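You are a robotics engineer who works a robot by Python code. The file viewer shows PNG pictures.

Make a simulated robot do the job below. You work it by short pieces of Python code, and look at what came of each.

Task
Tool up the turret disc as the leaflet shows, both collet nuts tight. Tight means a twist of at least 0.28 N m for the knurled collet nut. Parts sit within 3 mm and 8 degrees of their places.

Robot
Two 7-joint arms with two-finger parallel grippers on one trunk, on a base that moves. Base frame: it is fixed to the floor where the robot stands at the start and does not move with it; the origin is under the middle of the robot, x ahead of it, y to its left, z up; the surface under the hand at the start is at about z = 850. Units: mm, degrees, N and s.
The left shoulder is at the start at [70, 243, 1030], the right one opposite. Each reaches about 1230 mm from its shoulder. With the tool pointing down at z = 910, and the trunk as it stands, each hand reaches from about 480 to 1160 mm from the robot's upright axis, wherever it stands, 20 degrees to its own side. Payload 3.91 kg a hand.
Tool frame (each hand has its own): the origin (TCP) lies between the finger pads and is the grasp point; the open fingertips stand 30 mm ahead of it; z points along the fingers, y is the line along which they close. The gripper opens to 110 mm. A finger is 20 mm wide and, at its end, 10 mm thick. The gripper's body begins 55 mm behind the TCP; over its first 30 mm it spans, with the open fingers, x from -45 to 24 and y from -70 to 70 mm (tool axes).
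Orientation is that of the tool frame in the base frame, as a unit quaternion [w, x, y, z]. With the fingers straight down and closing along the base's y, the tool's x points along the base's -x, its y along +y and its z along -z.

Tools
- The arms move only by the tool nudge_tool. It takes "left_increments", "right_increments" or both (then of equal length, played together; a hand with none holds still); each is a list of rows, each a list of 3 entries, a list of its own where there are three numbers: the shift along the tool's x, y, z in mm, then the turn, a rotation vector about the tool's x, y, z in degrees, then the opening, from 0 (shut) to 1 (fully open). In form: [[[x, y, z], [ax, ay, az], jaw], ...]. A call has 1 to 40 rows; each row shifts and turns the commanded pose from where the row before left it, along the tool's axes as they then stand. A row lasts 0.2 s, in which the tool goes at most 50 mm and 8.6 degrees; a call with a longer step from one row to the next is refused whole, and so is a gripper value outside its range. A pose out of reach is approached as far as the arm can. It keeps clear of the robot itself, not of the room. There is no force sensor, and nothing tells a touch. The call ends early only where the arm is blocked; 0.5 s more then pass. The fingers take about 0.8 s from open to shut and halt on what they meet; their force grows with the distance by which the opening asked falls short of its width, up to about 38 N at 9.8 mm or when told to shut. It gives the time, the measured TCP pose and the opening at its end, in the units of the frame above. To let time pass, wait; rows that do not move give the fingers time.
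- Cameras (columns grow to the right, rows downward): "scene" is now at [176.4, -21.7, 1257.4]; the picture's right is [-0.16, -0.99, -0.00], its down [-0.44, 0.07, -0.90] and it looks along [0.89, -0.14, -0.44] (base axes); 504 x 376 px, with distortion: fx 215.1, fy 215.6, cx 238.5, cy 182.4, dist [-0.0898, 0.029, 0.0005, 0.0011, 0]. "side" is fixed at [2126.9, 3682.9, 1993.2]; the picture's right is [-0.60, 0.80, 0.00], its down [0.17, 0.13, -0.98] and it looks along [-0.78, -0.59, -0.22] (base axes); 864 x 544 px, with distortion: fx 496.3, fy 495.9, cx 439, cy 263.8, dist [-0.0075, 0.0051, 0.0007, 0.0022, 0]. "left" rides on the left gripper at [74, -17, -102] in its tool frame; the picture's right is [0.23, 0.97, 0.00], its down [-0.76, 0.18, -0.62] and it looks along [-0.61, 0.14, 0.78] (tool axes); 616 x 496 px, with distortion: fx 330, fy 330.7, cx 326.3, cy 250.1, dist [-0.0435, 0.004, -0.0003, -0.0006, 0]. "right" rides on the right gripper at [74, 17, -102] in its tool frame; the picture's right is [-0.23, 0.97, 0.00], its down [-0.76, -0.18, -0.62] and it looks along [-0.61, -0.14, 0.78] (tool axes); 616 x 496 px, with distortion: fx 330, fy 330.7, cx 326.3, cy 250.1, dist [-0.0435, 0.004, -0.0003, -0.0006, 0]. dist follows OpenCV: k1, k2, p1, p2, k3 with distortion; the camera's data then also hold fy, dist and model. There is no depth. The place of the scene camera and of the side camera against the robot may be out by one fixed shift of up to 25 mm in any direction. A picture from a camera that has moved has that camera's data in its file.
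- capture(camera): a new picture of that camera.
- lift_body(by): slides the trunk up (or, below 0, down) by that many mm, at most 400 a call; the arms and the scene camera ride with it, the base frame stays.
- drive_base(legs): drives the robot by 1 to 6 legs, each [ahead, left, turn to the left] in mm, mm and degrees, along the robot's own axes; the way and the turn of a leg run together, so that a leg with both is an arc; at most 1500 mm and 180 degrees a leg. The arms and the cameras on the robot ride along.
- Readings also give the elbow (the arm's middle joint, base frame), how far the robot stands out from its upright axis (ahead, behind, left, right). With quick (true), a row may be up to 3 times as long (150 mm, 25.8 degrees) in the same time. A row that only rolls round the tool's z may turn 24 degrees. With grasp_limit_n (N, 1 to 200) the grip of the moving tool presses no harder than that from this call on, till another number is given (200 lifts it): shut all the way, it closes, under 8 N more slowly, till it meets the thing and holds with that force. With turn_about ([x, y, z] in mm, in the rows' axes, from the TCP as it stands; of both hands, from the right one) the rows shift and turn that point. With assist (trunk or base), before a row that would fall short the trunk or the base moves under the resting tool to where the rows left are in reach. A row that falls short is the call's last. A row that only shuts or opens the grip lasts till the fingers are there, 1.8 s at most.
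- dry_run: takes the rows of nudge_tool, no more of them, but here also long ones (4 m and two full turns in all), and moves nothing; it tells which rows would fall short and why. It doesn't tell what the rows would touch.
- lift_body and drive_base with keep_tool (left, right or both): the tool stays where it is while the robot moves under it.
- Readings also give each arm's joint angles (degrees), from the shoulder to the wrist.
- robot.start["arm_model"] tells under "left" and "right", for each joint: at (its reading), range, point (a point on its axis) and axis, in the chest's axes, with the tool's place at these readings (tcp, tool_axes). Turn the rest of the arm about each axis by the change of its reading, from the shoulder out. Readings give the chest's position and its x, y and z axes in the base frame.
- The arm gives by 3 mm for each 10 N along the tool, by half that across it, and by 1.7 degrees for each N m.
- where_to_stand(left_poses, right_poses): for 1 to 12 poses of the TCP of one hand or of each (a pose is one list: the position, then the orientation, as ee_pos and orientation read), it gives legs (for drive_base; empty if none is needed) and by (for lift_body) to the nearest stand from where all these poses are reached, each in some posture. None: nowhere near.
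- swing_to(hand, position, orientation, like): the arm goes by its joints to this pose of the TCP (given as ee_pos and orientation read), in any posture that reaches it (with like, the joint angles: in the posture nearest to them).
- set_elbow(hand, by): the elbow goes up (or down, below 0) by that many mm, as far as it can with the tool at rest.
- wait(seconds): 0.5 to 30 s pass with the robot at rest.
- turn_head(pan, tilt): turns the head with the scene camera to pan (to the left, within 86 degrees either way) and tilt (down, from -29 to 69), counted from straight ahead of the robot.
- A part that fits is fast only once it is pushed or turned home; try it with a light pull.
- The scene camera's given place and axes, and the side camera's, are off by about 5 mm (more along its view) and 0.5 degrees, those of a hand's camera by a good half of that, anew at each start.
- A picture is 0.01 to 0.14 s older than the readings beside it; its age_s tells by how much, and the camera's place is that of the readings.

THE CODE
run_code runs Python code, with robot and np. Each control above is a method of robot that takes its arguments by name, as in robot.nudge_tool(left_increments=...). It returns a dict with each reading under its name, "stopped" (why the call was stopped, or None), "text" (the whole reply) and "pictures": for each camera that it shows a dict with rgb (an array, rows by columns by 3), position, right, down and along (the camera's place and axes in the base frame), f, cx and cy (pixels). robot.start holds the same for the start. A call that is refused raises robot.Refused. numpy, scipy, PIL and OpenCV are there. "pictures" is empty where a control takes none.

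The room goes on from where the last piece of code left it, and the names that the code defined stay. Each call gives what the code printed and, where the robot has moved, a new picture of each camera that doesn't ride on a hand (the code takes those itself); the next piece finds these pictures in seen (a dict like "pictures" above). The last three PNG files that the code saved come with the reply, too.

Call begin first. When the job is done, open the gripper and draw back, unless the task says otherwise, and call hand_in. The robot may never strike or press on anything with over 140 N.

Request:
begin()

```text
The code runs in /workdir/runs/start0.
time_s: 0.0
left_ee_pos: [636.8, 70.0, 1183.1]
left_orientation: [-0.001, 0.0, 1.0, 0.001]
left_opening: 109.8
left_joint angles: [103.3, 33.0, -66.3, 107.1, -68.8, 115.2, -98.7]
left_elbow: [526.6, 510.8, 1152.1]
right_ee_pos: [590.5, -484.4, 1224.6]
right_orientation: [-0.001, 0.0, 1.0, -0.001]
right_opening: 109.8
right_joint angles: [139.5, 70.1, -104.7, 106.0, -64.4, 115.6, -140.4]
right_elbow: [219.1, -738.8, 1189.7]
trunk travel left (down, up): [-475.0, 465.0]
robot x, y, heading: [-2.4, 0.4, 0.3]
stands out: [689.0, 270.0, 596.0, 829.0]
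chest position: [8.9, -2.3, 1029.3]
chest axes: [[1.0, 0.0, -0.0082], [0.0, 1.0, 0.0025], [0.0082, -0.0025, 1.0]]
head pan, tilt: [-9.1, 25.9]
at 0 s; pictures: scene, side
```

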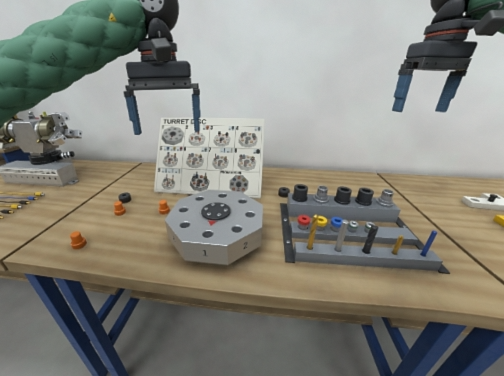

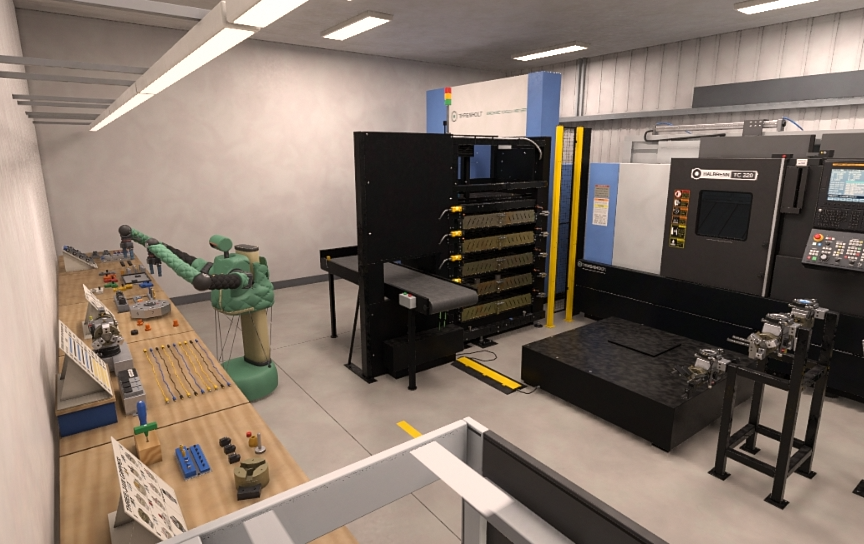

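```python
import numpy as np, cv2
from PIL import Image
print(robot.start.keys())
print(robot.start['arm_model'])
for c in ['left','right']:
    r=robot.capture(camera=c)
    p=r['pictures'][c]
    print({k:v for k,v in p.items() if k!='rgb'})
    Image.fromarray(p['rgb']).save(c+'.png')
print(r.keys()); print(r['text'])
s=robot.capture(camera='scene')['pictures']['scene']
Image.fromarray(s['rgb']).resize((1512,1128),Image.LANCZOS).save('scene.png')
```

```text
dict_keys(['stopped', 'text', 'time_s', 'left_ee_pos', 'left_orientation', 'left_opening', 'left_joint angles', 'left_elbow', 'right_ee_pos', 'right_orientation', 'right_opening', 'right_joint angles', 'right_elbow', 'trunk travel left (down, up)', 'robot x, y, heading', 'stands out', 'chest position', 'chest axes', 'head pan, tilt', 'pictures', 'arm_model'])
{'left': {'at': [103.31, 33.0, -66.25, 107.13, -68.78, 115.16, -98.73], 'range': [[-66.0, 170.0], [-23.0, 147.0], [-147.0, 147.0], [2.0, 144.0], [-164.0, 164.0], [-115.0, 115.0], [-172.0, 172.0]], 'point': [[61.5, 158.5, 0.8], [61.5, 245.1, 0.6], [193.7, 333.5, 32.8], [516.5, 511.4, 126.9], [570.6, 379.8, 208.3], [615.0, 76.6, 354.5], [615.9, 76.4, 299.5]], 'axis': [[0.0, -1.0, 0.0025], [-0.2382, 0.0025, 0.9712], [-0.8146, -0.5451, -0.1984], [0.431, -0.3399, -0.8359], [-0.1311, 0.8929, -0.4307], [0.9883, 0.1521, 0.0147], [-0.0154, 0.0039, 0.9999]], 'slides': [False, False, False, False, False, False, False], 'tcp': [618.0, 75.9, 164.6], 'tool_axes': [[-0.9999, -0.0003, -0.0154], [-0.0003, 1.0, -0.0039], [0.0154, -0.0039, -0.9999]]}, 'right': {'at': [139.5, 70.1, -104.66, 106.02, -64.42, 115.57, -140.39], 'range': [[-66.0, 170.0], [-23.0, 147.0], [-147.0, 147.0], [2.0, 144.0], [-164.0, 164.0], [-115.0, 115.0], [-172.0, 172.0]], 'point': [[61.5, -153.3, 1.6],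 [61.5, -239.9, 1.9], [97.0, -392.3, 44.5], [208.8, -735.8, 163.9], [334.6, -673.7, 248.9], [568.2, -477.9, 398.2], [569.1, -478.1, 343.2]], 'axis': [[0.0, -1.0, 0.0025], [0.7657, -0.0016, -0.6432], [0.2189, -0.9396, 0.263], [-0.5877, 0.0882, 0.8042], [0.6883, 0.577, 0.4397], [-0.6374, 0.7704, -0.0133], [0.0155, -0.0045, -0.9999]], 'slides': [False, False, False, False, False, False, False], 'tcp': [571.1, -478.7, 208.2], 'tool_axes': [[-0.9999, 0.0001, -0.0155], [0.0001, 1.0, -0.0045], [0.0155, -0.0045, -0.9999]]}}
{'position': array([ 566. ,   52.3, 1285. ]), 'right': array([-0.2283,  0.9736,  0.0014]), 'down': array([0.7619, 0.1778, 0.6229]), 'along': array([ 0.6062,  0.1433, -0.7823]), 'f': 330.0, 'cx': 326.3, 'cy': 250.1, 'fy': 330.7, 'dist': array([-0.0435,  0.004 , -0.0003, -0.0006,  0.    ]), 'model': 'radial', 'age_s': 0.079}
{'position': array([ 518. , -468.6, 1327.4]), 'right': array([2.262e-01, 9.740e-01, 6.000e-04]), 'down': array([ 0.7632, -0.1776,  0.6211]), 'along': array([ 0.6052, -0.1401, -0.7837]), 'f': 330.0, 'cx': 326.3, 'cy': 250.1, 'fy': 330.7, 'dist': array([-0.0435,  0.004 , -0.0003, -0.0006,  0.    ]), 'model': 'radial', 'age_s': 0.066}
dict_keys(['stopped', 'text', 'taken', 'pictures'])
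taken
at 0 s; pictures: left.png, right.png, scene.png
```

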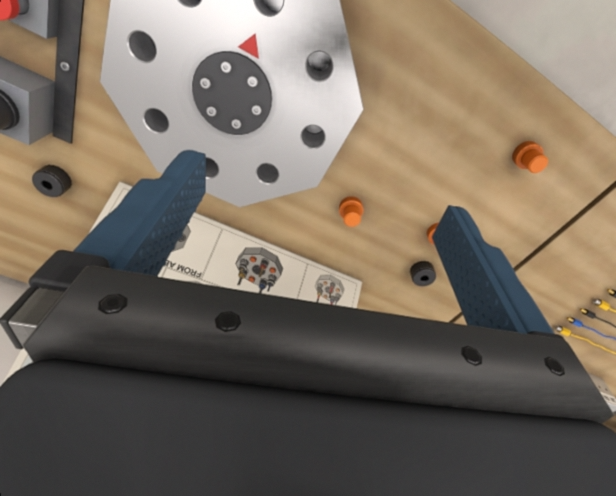

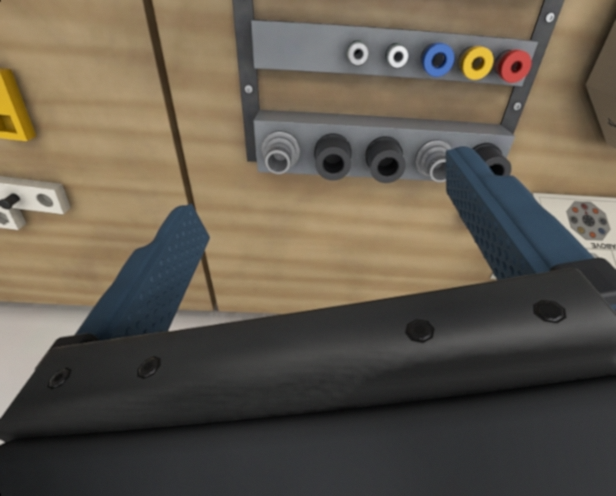

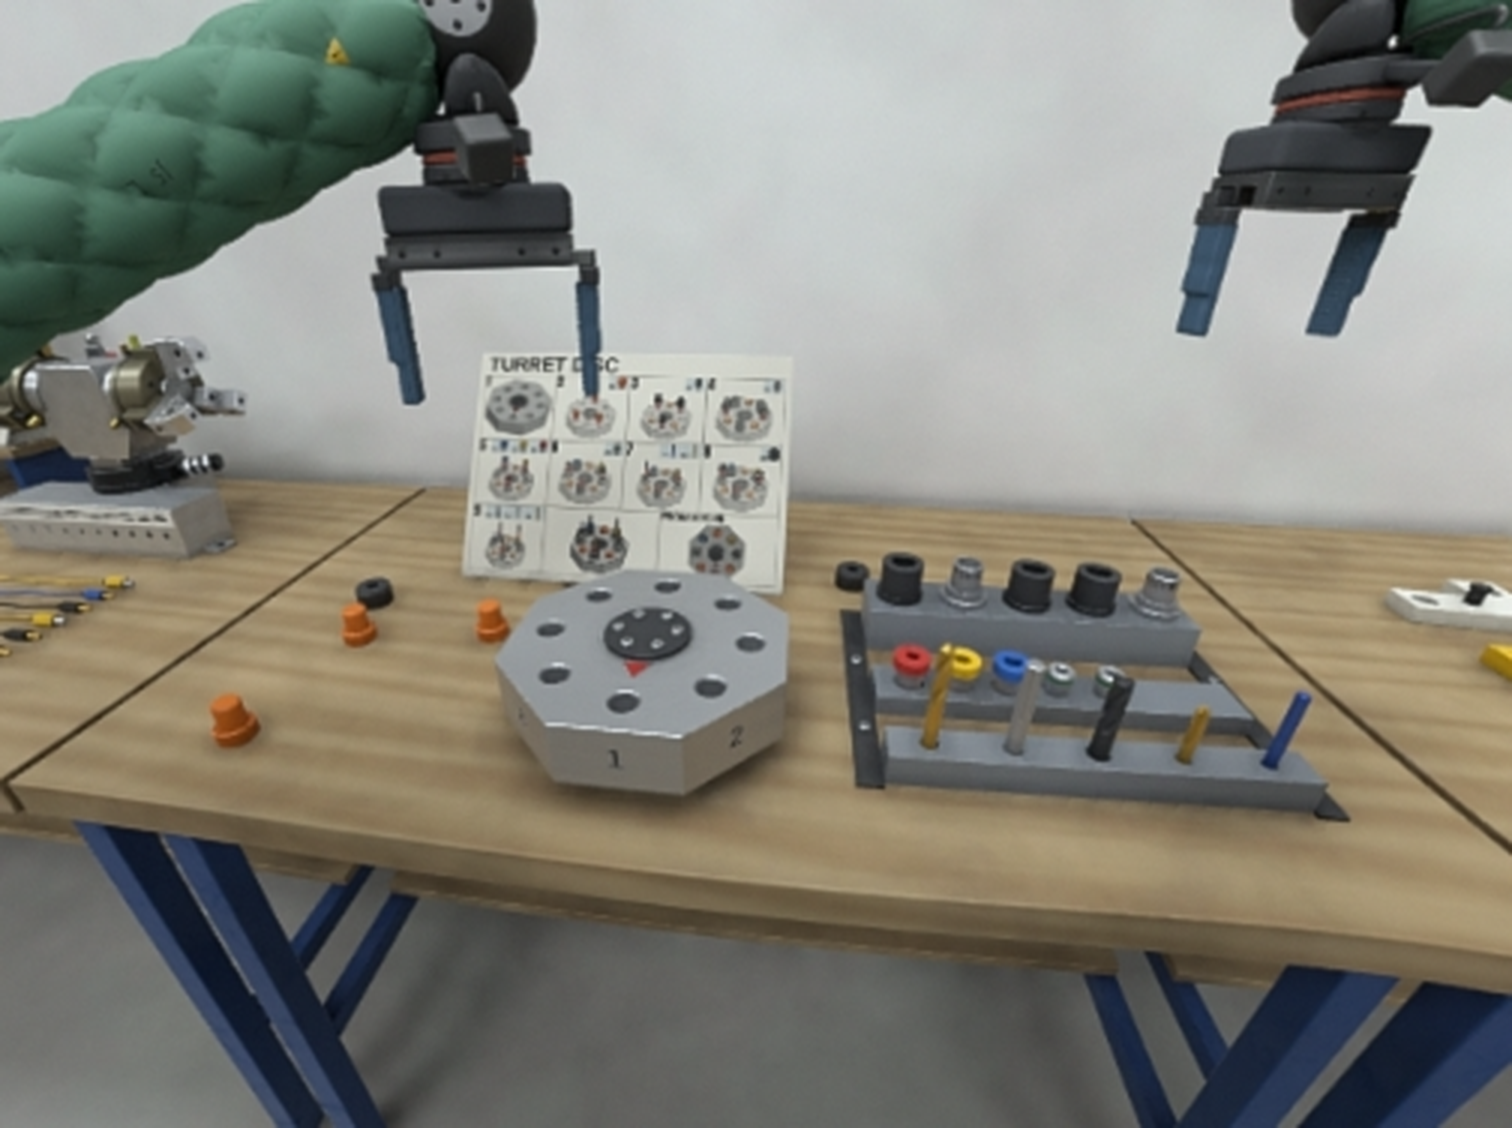

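```python
from scipy.spatial.transform import Rotation as Rot
import time
def q2R(q): return Rot.from_quat([q[1],q[2],q[3],q[0]]).as_matrix()
def R2q(R):
    q=Rot.from_matrix(R).as_quat(); return [q[3],q[0],q[1],q[2]]
def Kmat(p): return np.array([[p['f'],0,p['cx']],[0,p.get('fy',p['f']),p['cy']],[0,0,1.]])
def camR(p):
    M=np.array([p['right'],p['down'],p['along']]).T
    u,s,vt=np.linalg.svd(M); return u@vt
def ray(p,uv):
    x=cv2.undistortPoints(np.array(uv,float).reshape(-1,1,2),Kmat(p),np.array(p['dist'],float)).reshape(-1,2)
    d=np.c_[x,np.ones(len(x))]@camR(p).T
    d/=np.linalg.norm(d,axis=1)[:,None]
    return d if np.ndim(uv)>1 else d[0]
def onz(p,uv,z):
    d=ray(p,uv); o=np.array(p['position'])
    if d.ndim==1: return o+d*(z-o[2])/d[2]
    return o+d*((z-o[2])/d[:,2])[:,None]
def proj(p,X):
    X=np.array(X,float); one=X.ndim==1
    Xc=(X.reshape(-1,3)-p['position'])@camR(p)
    uv,_=cv2.projectPoints(Xc,np.zeros(3),np.zeros(3),Kmat(p),np.array(p['dist'],float))
    uv=uv.reshape(-1,2); return uv[0] if one else uv
def tri(obs):
    A=np.zeros((3,3));b=np.zeros(3)
    for p,uv in obs:
        d=ray(p,uv);M=np.eye(3)-np.outer(d,d);A+=M;b+=M@p['position']
    X=np.linalg.solve(A,b)
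    return X,[np.round(proj(p,X)-uv,1) for p,uv in obs]
np.set_printoptions(precision=2,suppress=True,linewidth=150)
S0=s
L0=robot.capture(camera='left')['pictures']['left']
R0=robot.capture(camera='right')['pictures']['right']
for n,uv in dict(leafBL=(463,577),leafBR=(783,592),plug1=(235,735),plug2=(358,637),plug3=(491,634),nut1=(374,598),nut2=(852,582),rackFL=(857,786),rackFR=(1348,820),rackBL=(841,612),edge=(700,880),wall=(900,505)).items():
    print(n,onz(S0,np.array(uv)/3,850))
print(tri([(S0,(648/3,630/3)),(L0,(231,94))]))
print(tri([(S0,(230/3,702/3)),(L0,(537,163))]))
print(tri([(S0,(911/3,657/3)),(R0,(516,67))]))
print(tri([(S0,(1163/3,574/3)),(R0,(279,162))]))
```

```text
leafBL [954.78 192.36 850.  ]
leafBR [ 850.99 -214.13  850.  ]
plug1 [673.71 351.43 850.  ]
plug2 [827.18 287.3  850.  ]
plug3 [811.38 134.88 850.  ]
nut1 [915.84 295.92 850.  ]
nut2 [ 861.21 -308.22  850.  ]
rackFL [ 534.56 -195.97  850.  ]
rackFR [ 427.33 -570.01  850.  ]
rackBL [ 794.25 -270.45  850.  ]
edge [469.45 -56.73 850.  ]
wall [1094.6  -475.83  850.  ]
(array([669.27, -30.32, 929.04]), [array([-2.8,  1. ]), array([-8.1, -0.3])])
(array([670.14, 346.18, 893.44]), [array([-2.5, -0.7]), array([-5.2, -1.3])])
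(array([ 627.48, -272.94,  907.14]), [array([-1., -1.]), array([-2.4, -2.3])])
(array([ 662.12, -563.57,  948.12]), [array([-1.2, -0.5]), array([-2.4, -2. ])])
at 0 s; pictures: none, as the robot has not moved
```

```python
ST=dict(robot.start)
JAW={'left':1.0,'right':1.0}
def upd(r):
    for k,v in r.items():
        if k not in('pictures',): ST[k]=v
    if r.get('stopped'): print('STOPPED:',r['stopped'])
    return r
def pose(h): return np.array(ST[h+'_ee_pos'],float), q2R(ST[h+'_orientation'])
def mkrows(p0,R0_,p1,R1,jaw,step=40,ang=7.5,n=None):
    dp=np.array(p1,float)-p0; rv=Rot.from_matrix(R0_.T@R1).as_rotvec()
    if n is None: n=max(1,int(np.ceil(max(np.linalg.norm(dp)/step,np.degrees(np.linalg.norm(rv))/ang))))
    rows=[];R=R0_.copy();dR=Rot.from_rotvec(rv/n).as_matrix()
    for i in range(n):
        rows.append([list(map(float,R.T@dp/n)),list(map(float,np.degrees(rv/n))),float(jaw)]);R=R@dR
    return rows
def play(h,rows,**kw):
    r=None
    for i in range(0,len(rows),40):
        r=upd(robot.nudge_tool(**{h+'_increments':rows[i:i+40]},**kw))
        if r.get('stopped'): break
    return r
def goto(h,p,R=None,jaw=None,step=40,ang=7.5,v=True,**kw):
    p0,R0_=pose(h)
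    if R is None: R=R0_
    if jaw is not None: JAW[h]=jaw
    r=play(h,mkrows(p0,R0_,p,R,JAW[h],step,ang),**kw)
    p1,R1=pose(h)
    if v: print(h,'at',p1,'err',p1-np.array(p),'ang',np.degrees(Rot.from_matrix(R1@R.T).as_rotvec()),'open',ST[h+'_opening'])
    return r
def dry(h,p,R):
    p0,R0_=pose(h)
    rows=mkrows(p0,R0_,p,R,JAW[h])
    if len(rows)>40: rows=mkrows(p0,R0_,p,R,JAW[h],n=40)
    r=robot.dry_run(**{h+'_increments':rows}); print(r['text']); return r
def Rz(a): return Rot.from_euler('z',a,degrees=True).as_matrix()
def Ry(a): return Rot.from_euler('y',a,degrees=True).as_matrix()
def Rx(a): return Rot.from_euler('x',a,degrees=True).as_matrix()
RD=np.diag([-1.,1,-1])
def ori(yaw=0,pitch=0): return Rz(yaw)@Ry(-pitch)@RD   # pitch>0: fingers swing forward
def cap(c,name=None,scale=1,rot=False):
    p=robot.capture(camera=c)['pictures'][c]
    if c in('left','right'): p['tcp'],p['Rt']=pose(c)
    if name:
        im=Image.fromarray(p['rgb'])
        if scale!=1: im=im.resize((int(im.width*scale),int(im.height*scale)),Image.LANCZOS)
        if rot: im=im.rotate(180)
        im.save(name+'.png')
    return p
CAM={'left':np.array([74,-17,-102.]),'right':np.array([74,17,-102.])}
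R=ori(-18,48)
cam=np.array([690,50,1110.])
tcp=cam-R@CAM['left']; print(tcp)
dry('left',tcp,R)
```

```text
[ 814.44   27.44 1096.74]
every row is in reach
at 0 s; pictures: scene, side
```

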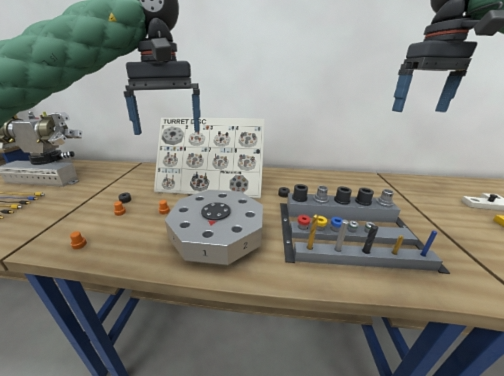

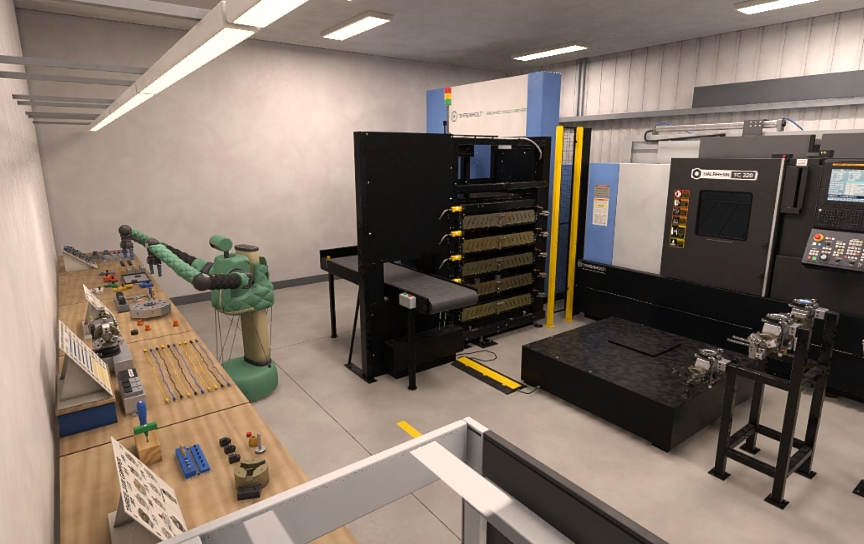

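```python
goto('left',tcp,R)
L1=cap('left','l1',2,True)
```

```text
left at [ 815.1   28.  1097.5] err [0.66 0.56 0.76] ang [-0.05 -0.14  0.23] open 109.8
at 3 s; pictures: scene, side, l1.png
```

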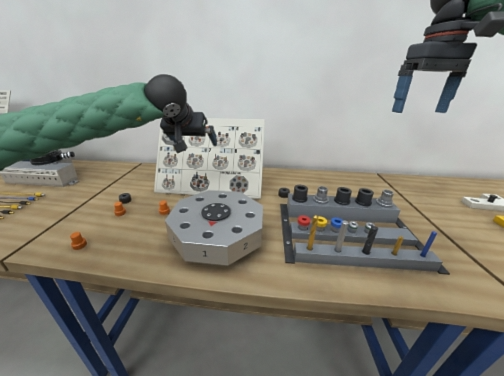

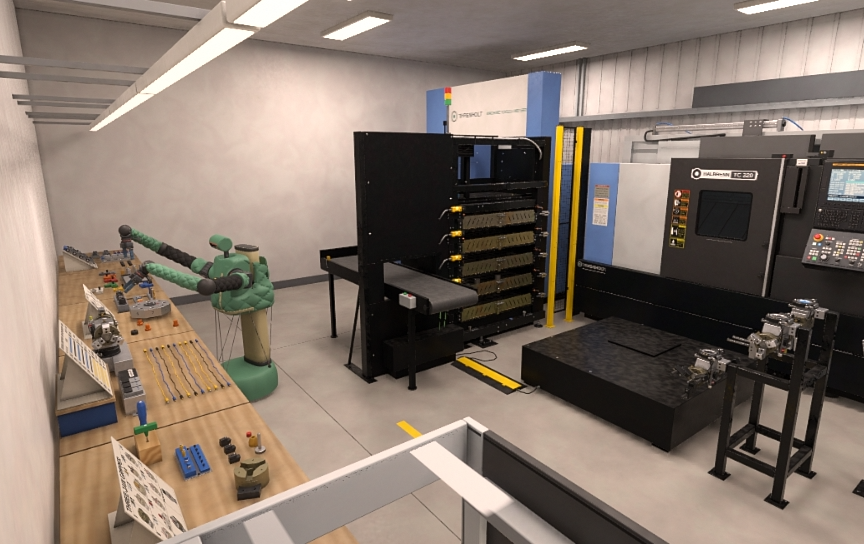

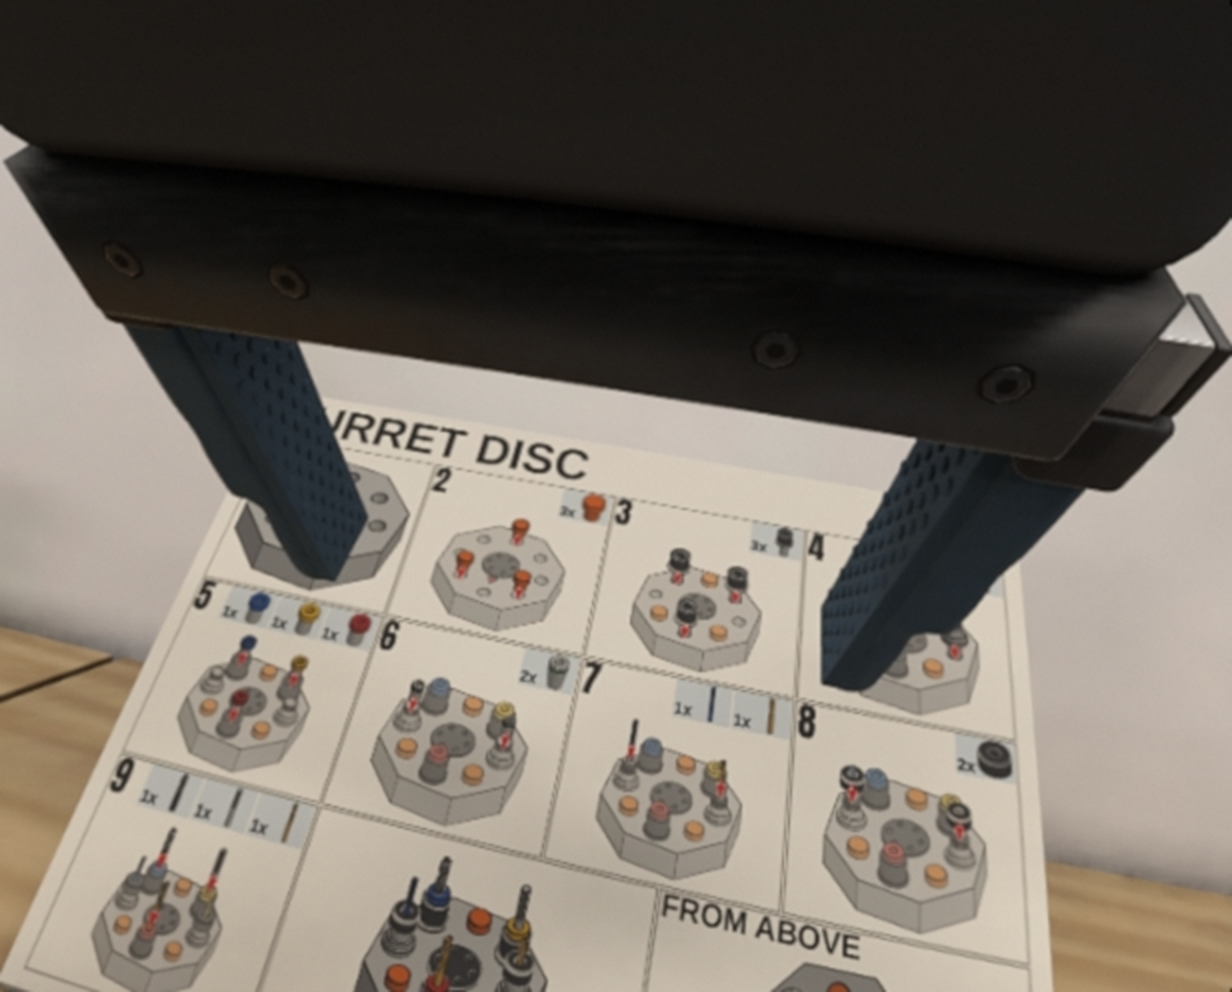

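```python
def unrot(uv,sc=2): return np.array([616-uv[0]/sc-0.5,496-uv[1]/sc-0.5])
pts=[]
for a,b in [((621,383),(594,508)),((773,454),(994,758)),((488,444),(203,597)),((476,510),(121,776)),((714,385),(817,548)),((663,518),(668,906))]:
    X,e=tri([(S0,np.array(a)/3-0.33),(L1,unrot(b))]);print(X,e);pts.append(X)
pts=np.array(pts);c=pts.mean(0);u,s_,vt=np.linalg.svd(pts-c);n=vt[2]*np.sign(-vt[2][0]);print(c,n,s_)
```

```text
[1092.29  -30.09 1069.68] [array([-0.5, -0.7]), array([-1.1, -2.7])]
[ 959.28 -220.6   994.45] [array([-0. ,  0.2]), array([-0.1,  0.8])]
[ 889.74  121.02 1048.76] [array([-0. , -0.1]), array([ 0.1, -0.7])]
[958.16 165.43 947.32] [array([-1. , -0.9]), array([-3.7, -5. ])]
[1046.41 -155.94 1071.24] [array([-0.2, -0.7]), array([-0.4, -2.3])]
[965.97 -72.55 908.43] [array([-0.6,  0.8]), array([-2.8,  3.6])]
[ 985.31  -32.12 1006.64] [-0.73 -0.11  0.68] [347.59 174.39 114.36]
at 3 s; pictures: none, as the robot has not moved
```

```python
R=ori(-18,48)
goto('left',np.array([715,140,1060.])-R@CAM['left'],R)
L2=cap('left','l2',2,True)
goto('left',np.array([675,-40,1040.])-R@CAM['left'],R)
L3=cap('left','l3',2,True)
```

```text
left at [ 839.6  117.5 1047.1] err [0.16 0.06 0.36] ang [ 0.07  0.05 -0.24] open 109.8
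left at [ 799.6  -60.7 1026.1] err [ 0.16  1.86 -0.64] ang [ 0.11 -0.06 -0.09] open 109.8
at 5 s; pictures: scene, side, l2.png, l3.png
```

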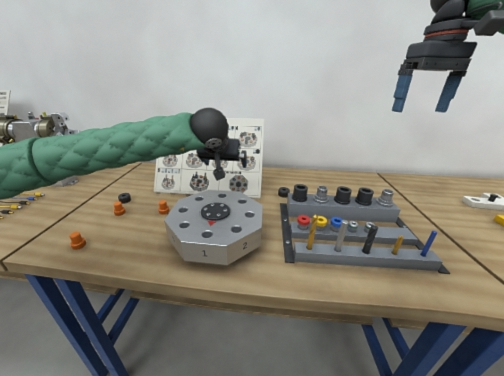

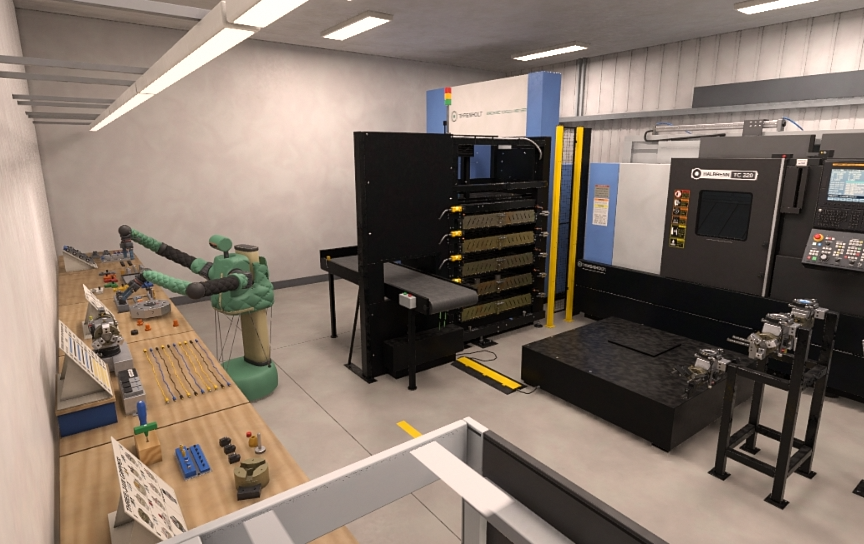

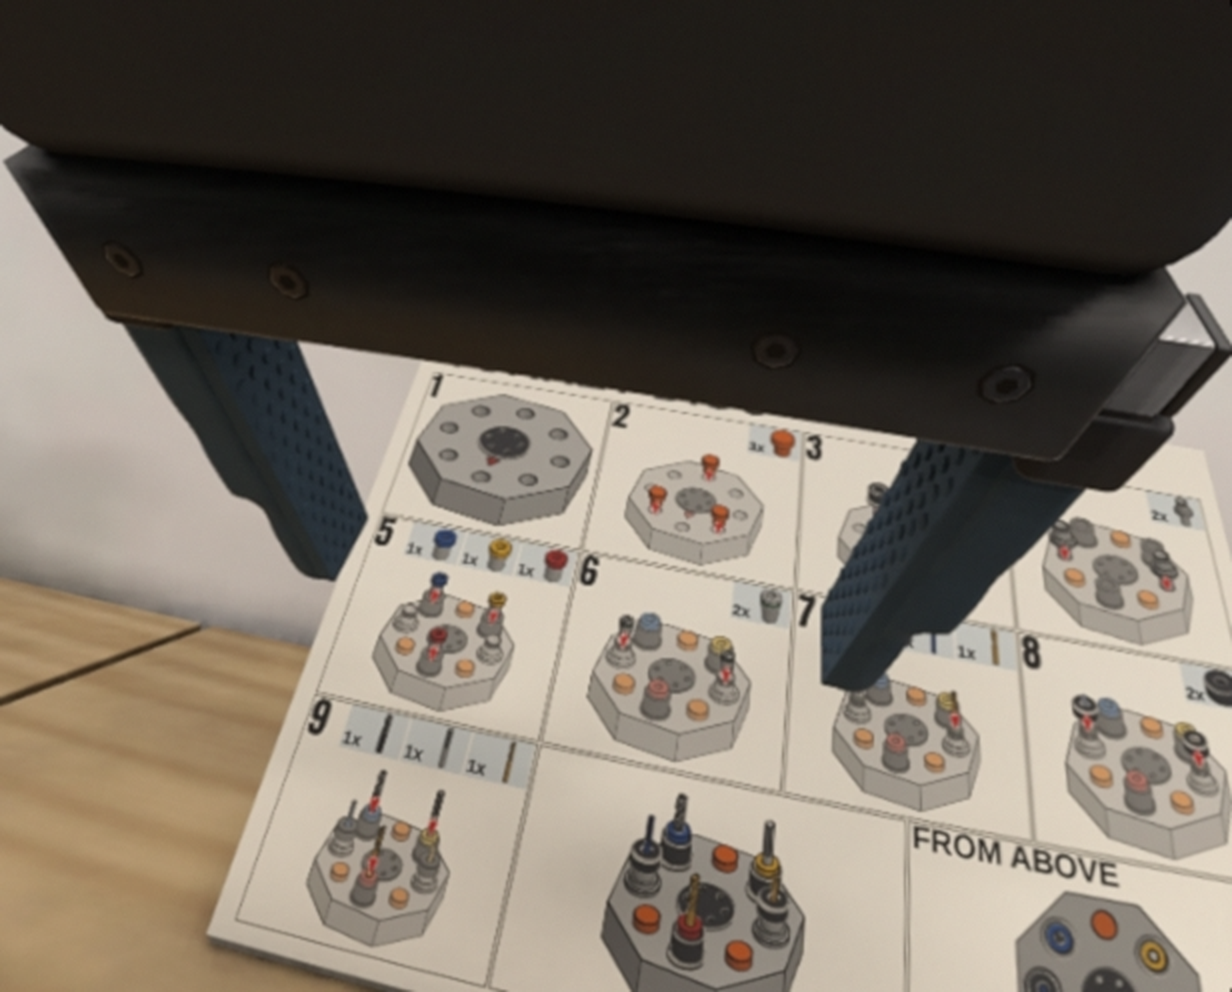

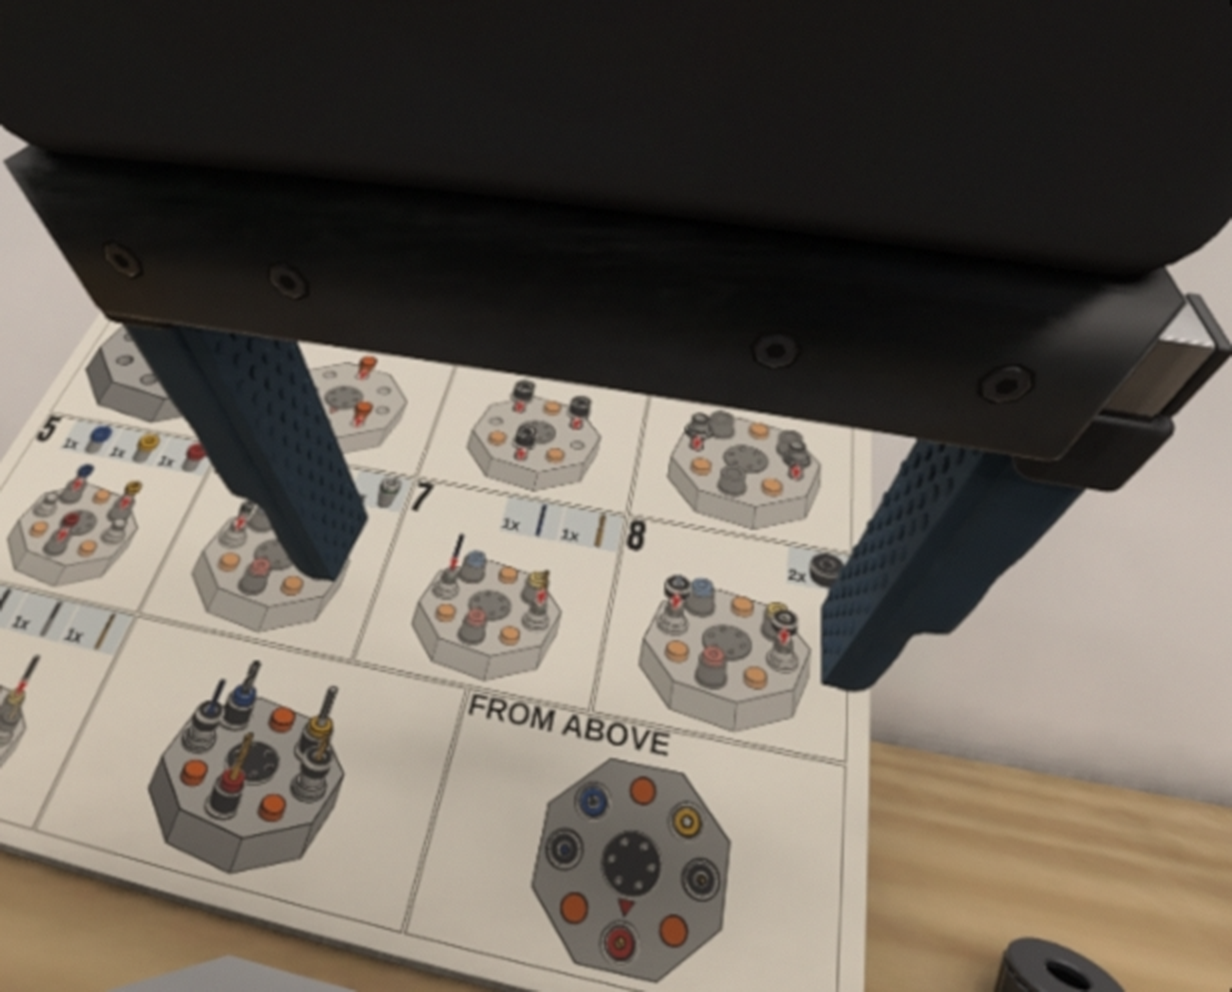

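```python
pts=[]
for a,b,c_ in [((203,597),(383,532),(49,429)),((591,679),(806,611),(422,497)),((807,723),(1031,653),(635,535)),((656,889),(908,819),(466,688)),((558,670),(771,603),(389,487)),((360,625),(556,561),(196,452))]:
    X,e=tri([(L1,unrot(a)),(L2,unrot(b)),(L3,unrot(c_))]);print(X,e);pts.append(X)
X,e=tri([(L1,unrot((594,508))),(L2,unrot((783,441)))]);print(X,e);pts.append(X)
X,e=tri([(L3,unrot((37,829))),(L2,unrot((490,987)))]);print(X,e);pts.append(X)
pts=np.array(pts);c=pts.mean(0);u,s_,vt=np.linalg.svd(pts-c);n=vt[2]*np.sign(-vt[2][0]);print(c,n,s_)
LC,LN=c,n
```

```text
[1043.5   174.44 1002.06] [array([-0.9,  0.6]), array([-0.1,  0.4]), array([ 1.1, -0.9])]
[ 987.96  -20.46 1002.81] [array([-0.5,  0.5]), array([-0.2,  0.6]), array([ 0.7, -1. ])]
[ 959.5  -116.78 1003.18] [array([0.1, 0.5]), array([-0.6,  0.9]), array([ 0.4, -1.4])]
[935.75 -51.44 935.32] [array([-1.2,  0.6]), array([0.3, 0.2]), array([ 1.1, -0.8])]
[ 991.34   -4.59 1004.21] [array([-0.4,  0.5]), array([-0.4,  1.1]), array([ 0.8, -1.6])]
[1019.64   92.04 1004.6 ] [array([-0.2, -0.2]), array([-0.1,  1. ]), array([ 0.4, -0.8])]
[1034.    -16.53 1078.47] [array([0. , 0.1]), array([-0. , -0.1])]
[936.07 103.46 859.62] [array([ 0.5, -0.8]), array([-0.2,  0.9])]
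[988.47  20.02 986.28] [-0.83  0.24  0.5 ] [259.74 192.29   1.79]
at 5 s; pictures: none, as the robot has not moved
```

```python
LU=np.cross([0,0,1.],LN);LU/=np.linalg.norm(LU);LV=np.cross(LN,LU);print(LU,LV)
def rect(p,O,U,V,w,h,res):
    us=(np.arange(int(w*res))/res-w/2);vs=(h/2-np.arange(int(h*res))/res)
    uu,vv=np.meshgrid(us,vs)
    X=O+uu[...,None]*U+vv[...,None]*V
    Xc=(X-p['position'])@camR(p)
    x=Xc[...,0]/Xc[...,2];y=Xc[...,1]/Xc[...,2];r2=x*x+y*y
    k1,k2,p1,p2,k3=p['dist']
    f=1+k1*r2+k2*r2*r2
    xd=x*f+2*p1*x*y+p2*(r2+2*x*x);yd=y*f+p1*(r2+2*y*y)+2*p2*x*y
    mx=(p['f']*xd+p['cx']).astype('f4');my=(p['fy']*yd+p['cy']).astype('f4')
    mx[Xc[...,2]<=0]=-10
    return cv2.remap(p['rgb'],mx,my,cv2.INTER_CUBIC)
for q in pts: print((q-LC)@LU,(q-LC)@LV)
R=ori(-16,48)
def leafshot(u,v,name):
    O=LC+u*LU+v*LV
    cam=O+180*LN+25*LV
    tcp=cam-R@CAM['left']
    tips=[tcp+R@np.array([sx,sy,30]) for sx in(-10,10) for sy in(-65,65)]
    print('clear',min((t-LC)@LN for t in tips),'cam',cam)
    goto('left',tcp,R)
    p=cap('left')
    Image.fromarray(rect(p,O,LU,LV,220,140,6)).save(name+'.png')
    return p
LP={}
LP[1]=leafshot(100,-90,'a')
LP[2]=leafshot(-20,-90,'b')
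LP[3]=leafshot(-100,-80,'c')
```

```text
[-0.28 -0.96  0.  ] [ 0.48 -0.14  0.86]
-163.65473235437702 18.50435509501449
39.00264437784189 19.72620885562581
139.44194651128186 19.847627907294964
83.34888569810306 -59.462178759785736
22.825301359884698 20.333578507889406
-77.86275045830025 20.755851274149276
22.371028908151207 106.80337451061754
-65.47232404258537 -146.50881739080614
clear 33.553677697377225 cam [ 779.82  -23.4  1021.02]
left at [ 903.4  -41.5 1007.9] err [-1.57  0.1   0.14] ang [-0.07 -0.15 -0.01] open 109.8
clear 33.553677697377324 cam [ 813.36   91.82 1021.02]
left at [ 940.2   72.5 1007.5] err [ 1.69 -1.12 -0.26] ang [-0.13 -0.14 -0.15] open 109.8
clear 33.553677697377196 cam [ 840.57  167.22 1029.65]
left at [ 964.6  148.5 1016.5] err [-1.11 -0.52  0.11] ang [0.09 0.5  0.41] open 109.8
at 10 s; pictures: scene, side, a.png, b.png, c.png
```

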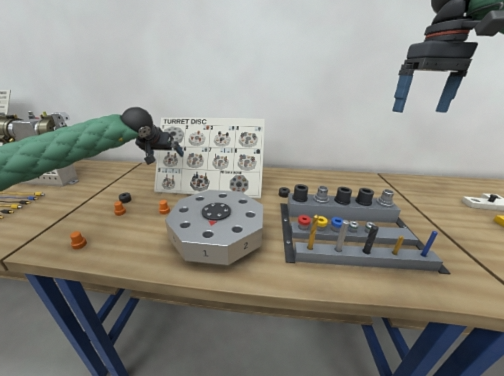

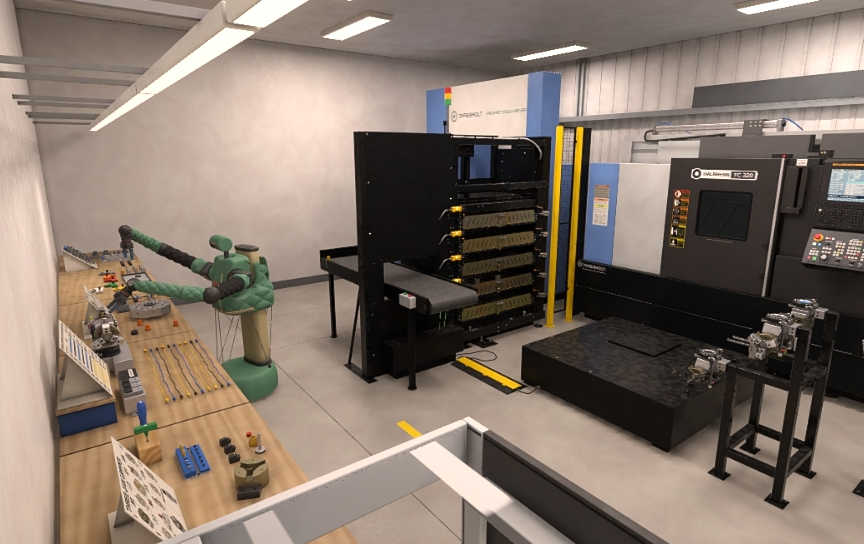

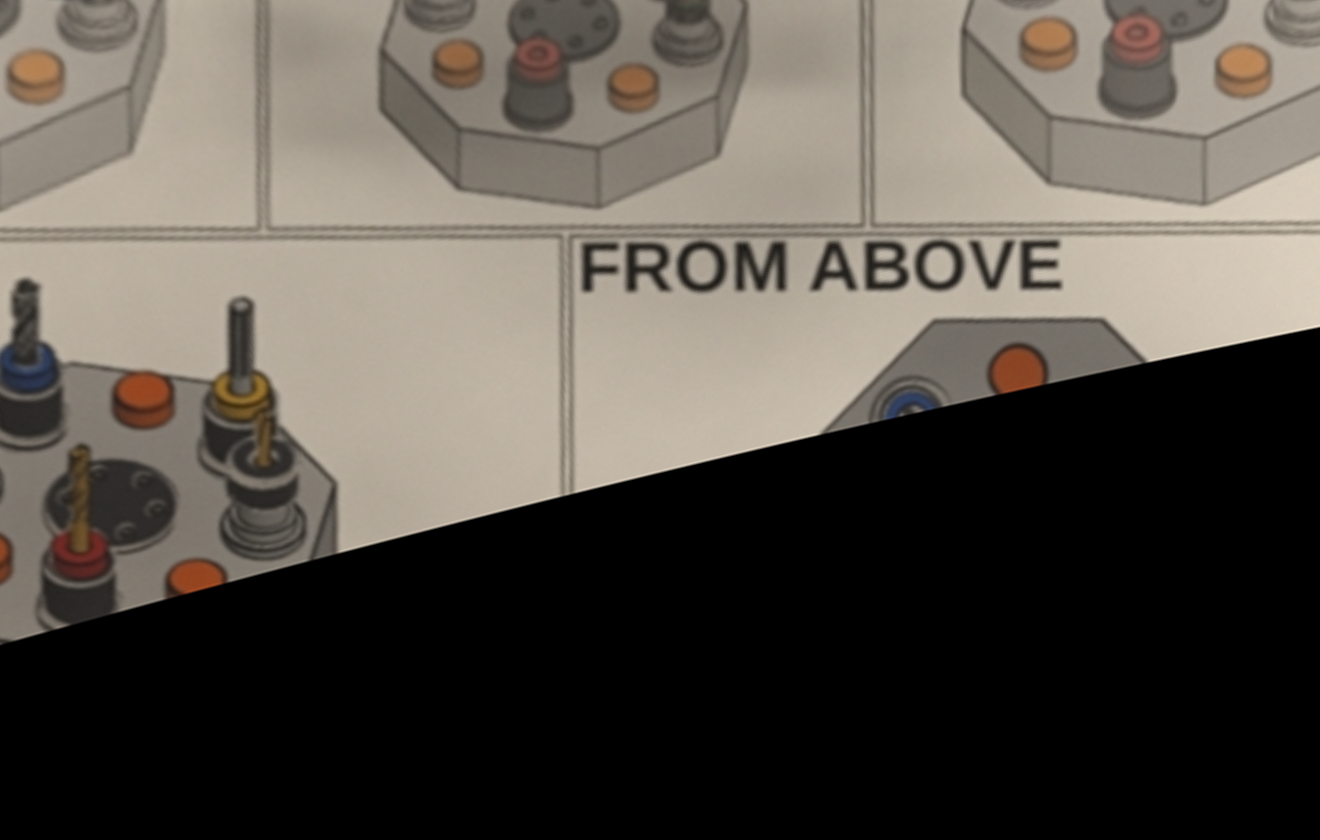

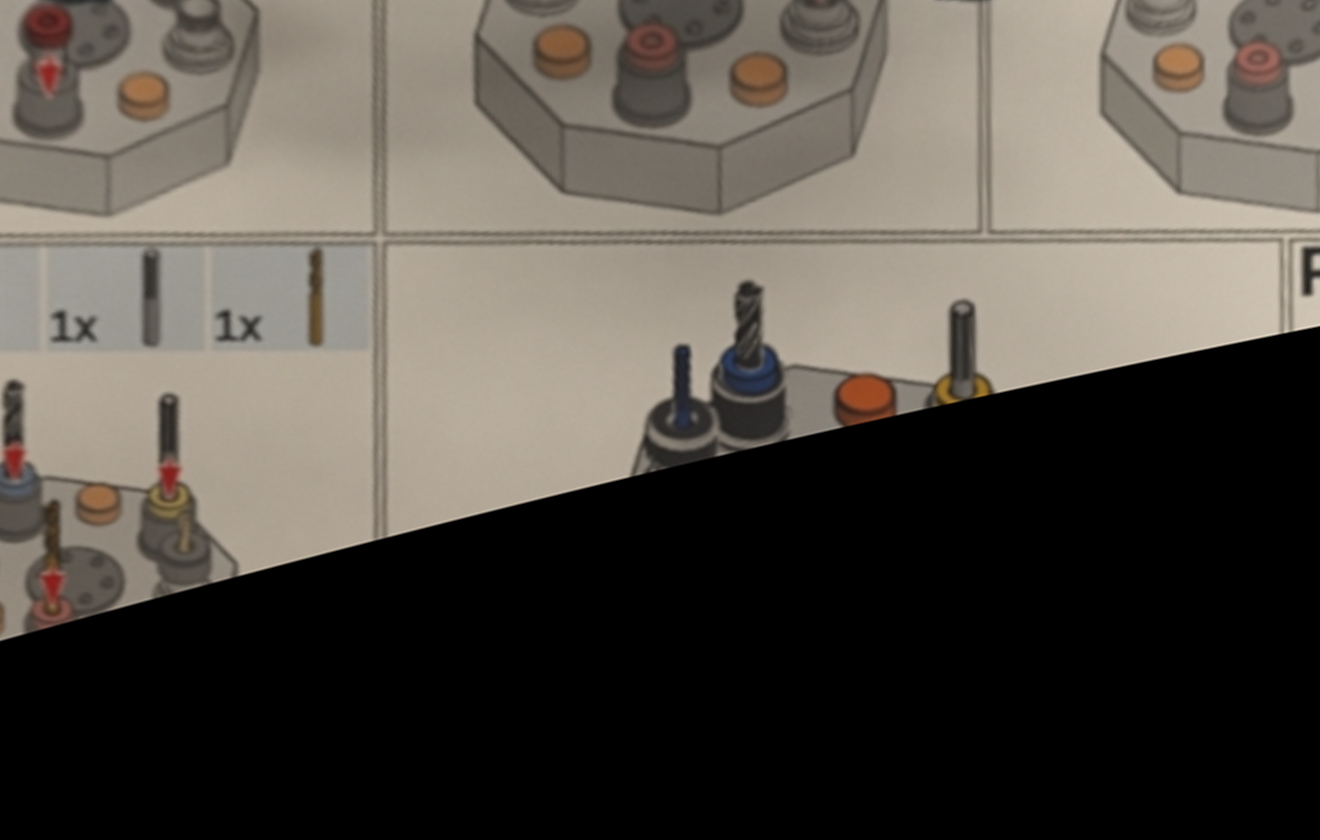

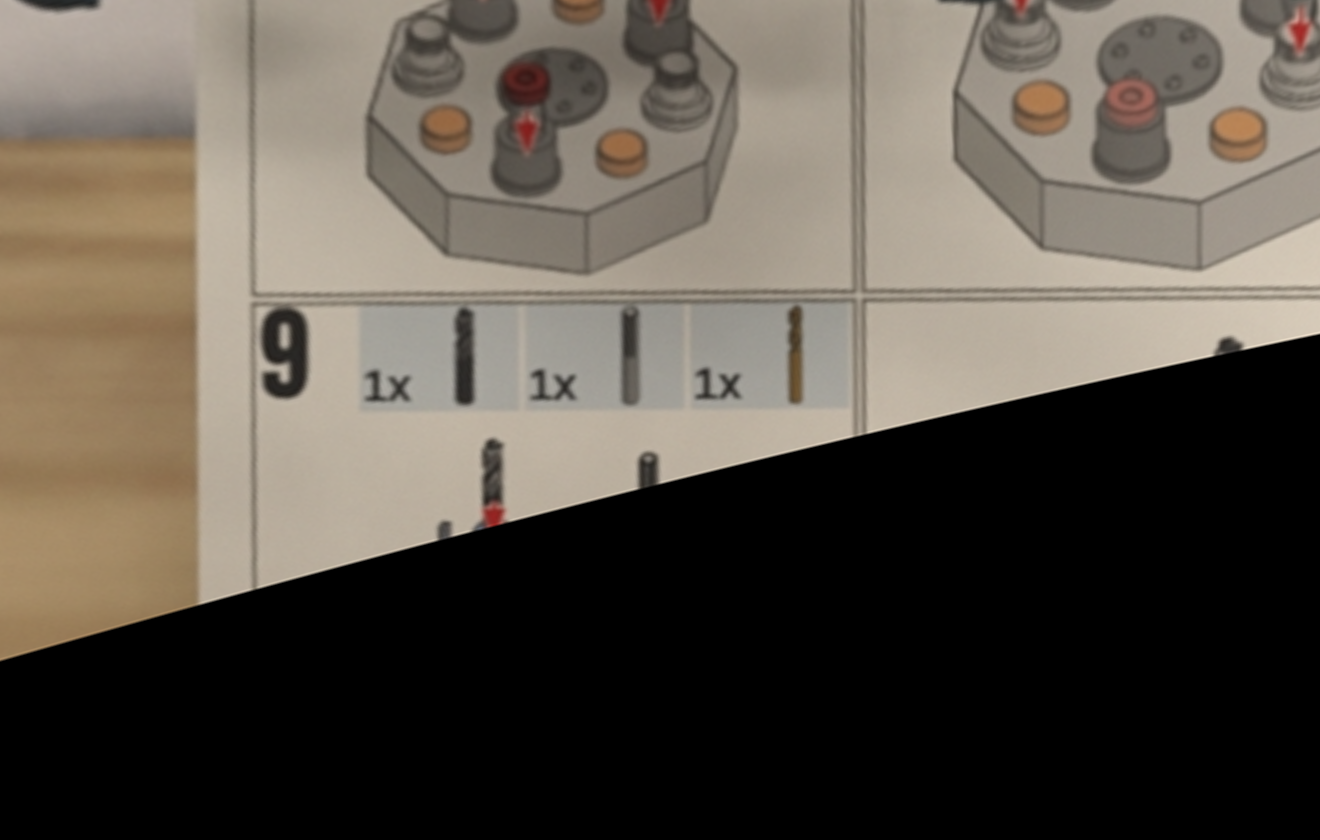

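```python
for k,(u,v),nm in [(1,(115,-15),'a'),(2,(-10,-15),'b'),(3,(-90,-15),'c')]:
    Image.fromarray(rect(LP[k],LC+u*LU+v*LV,LU,LV,220,130,6)).save(nm+'.png')
```

```text
at 10 s; pictures: a.png, b.png, c.png
```

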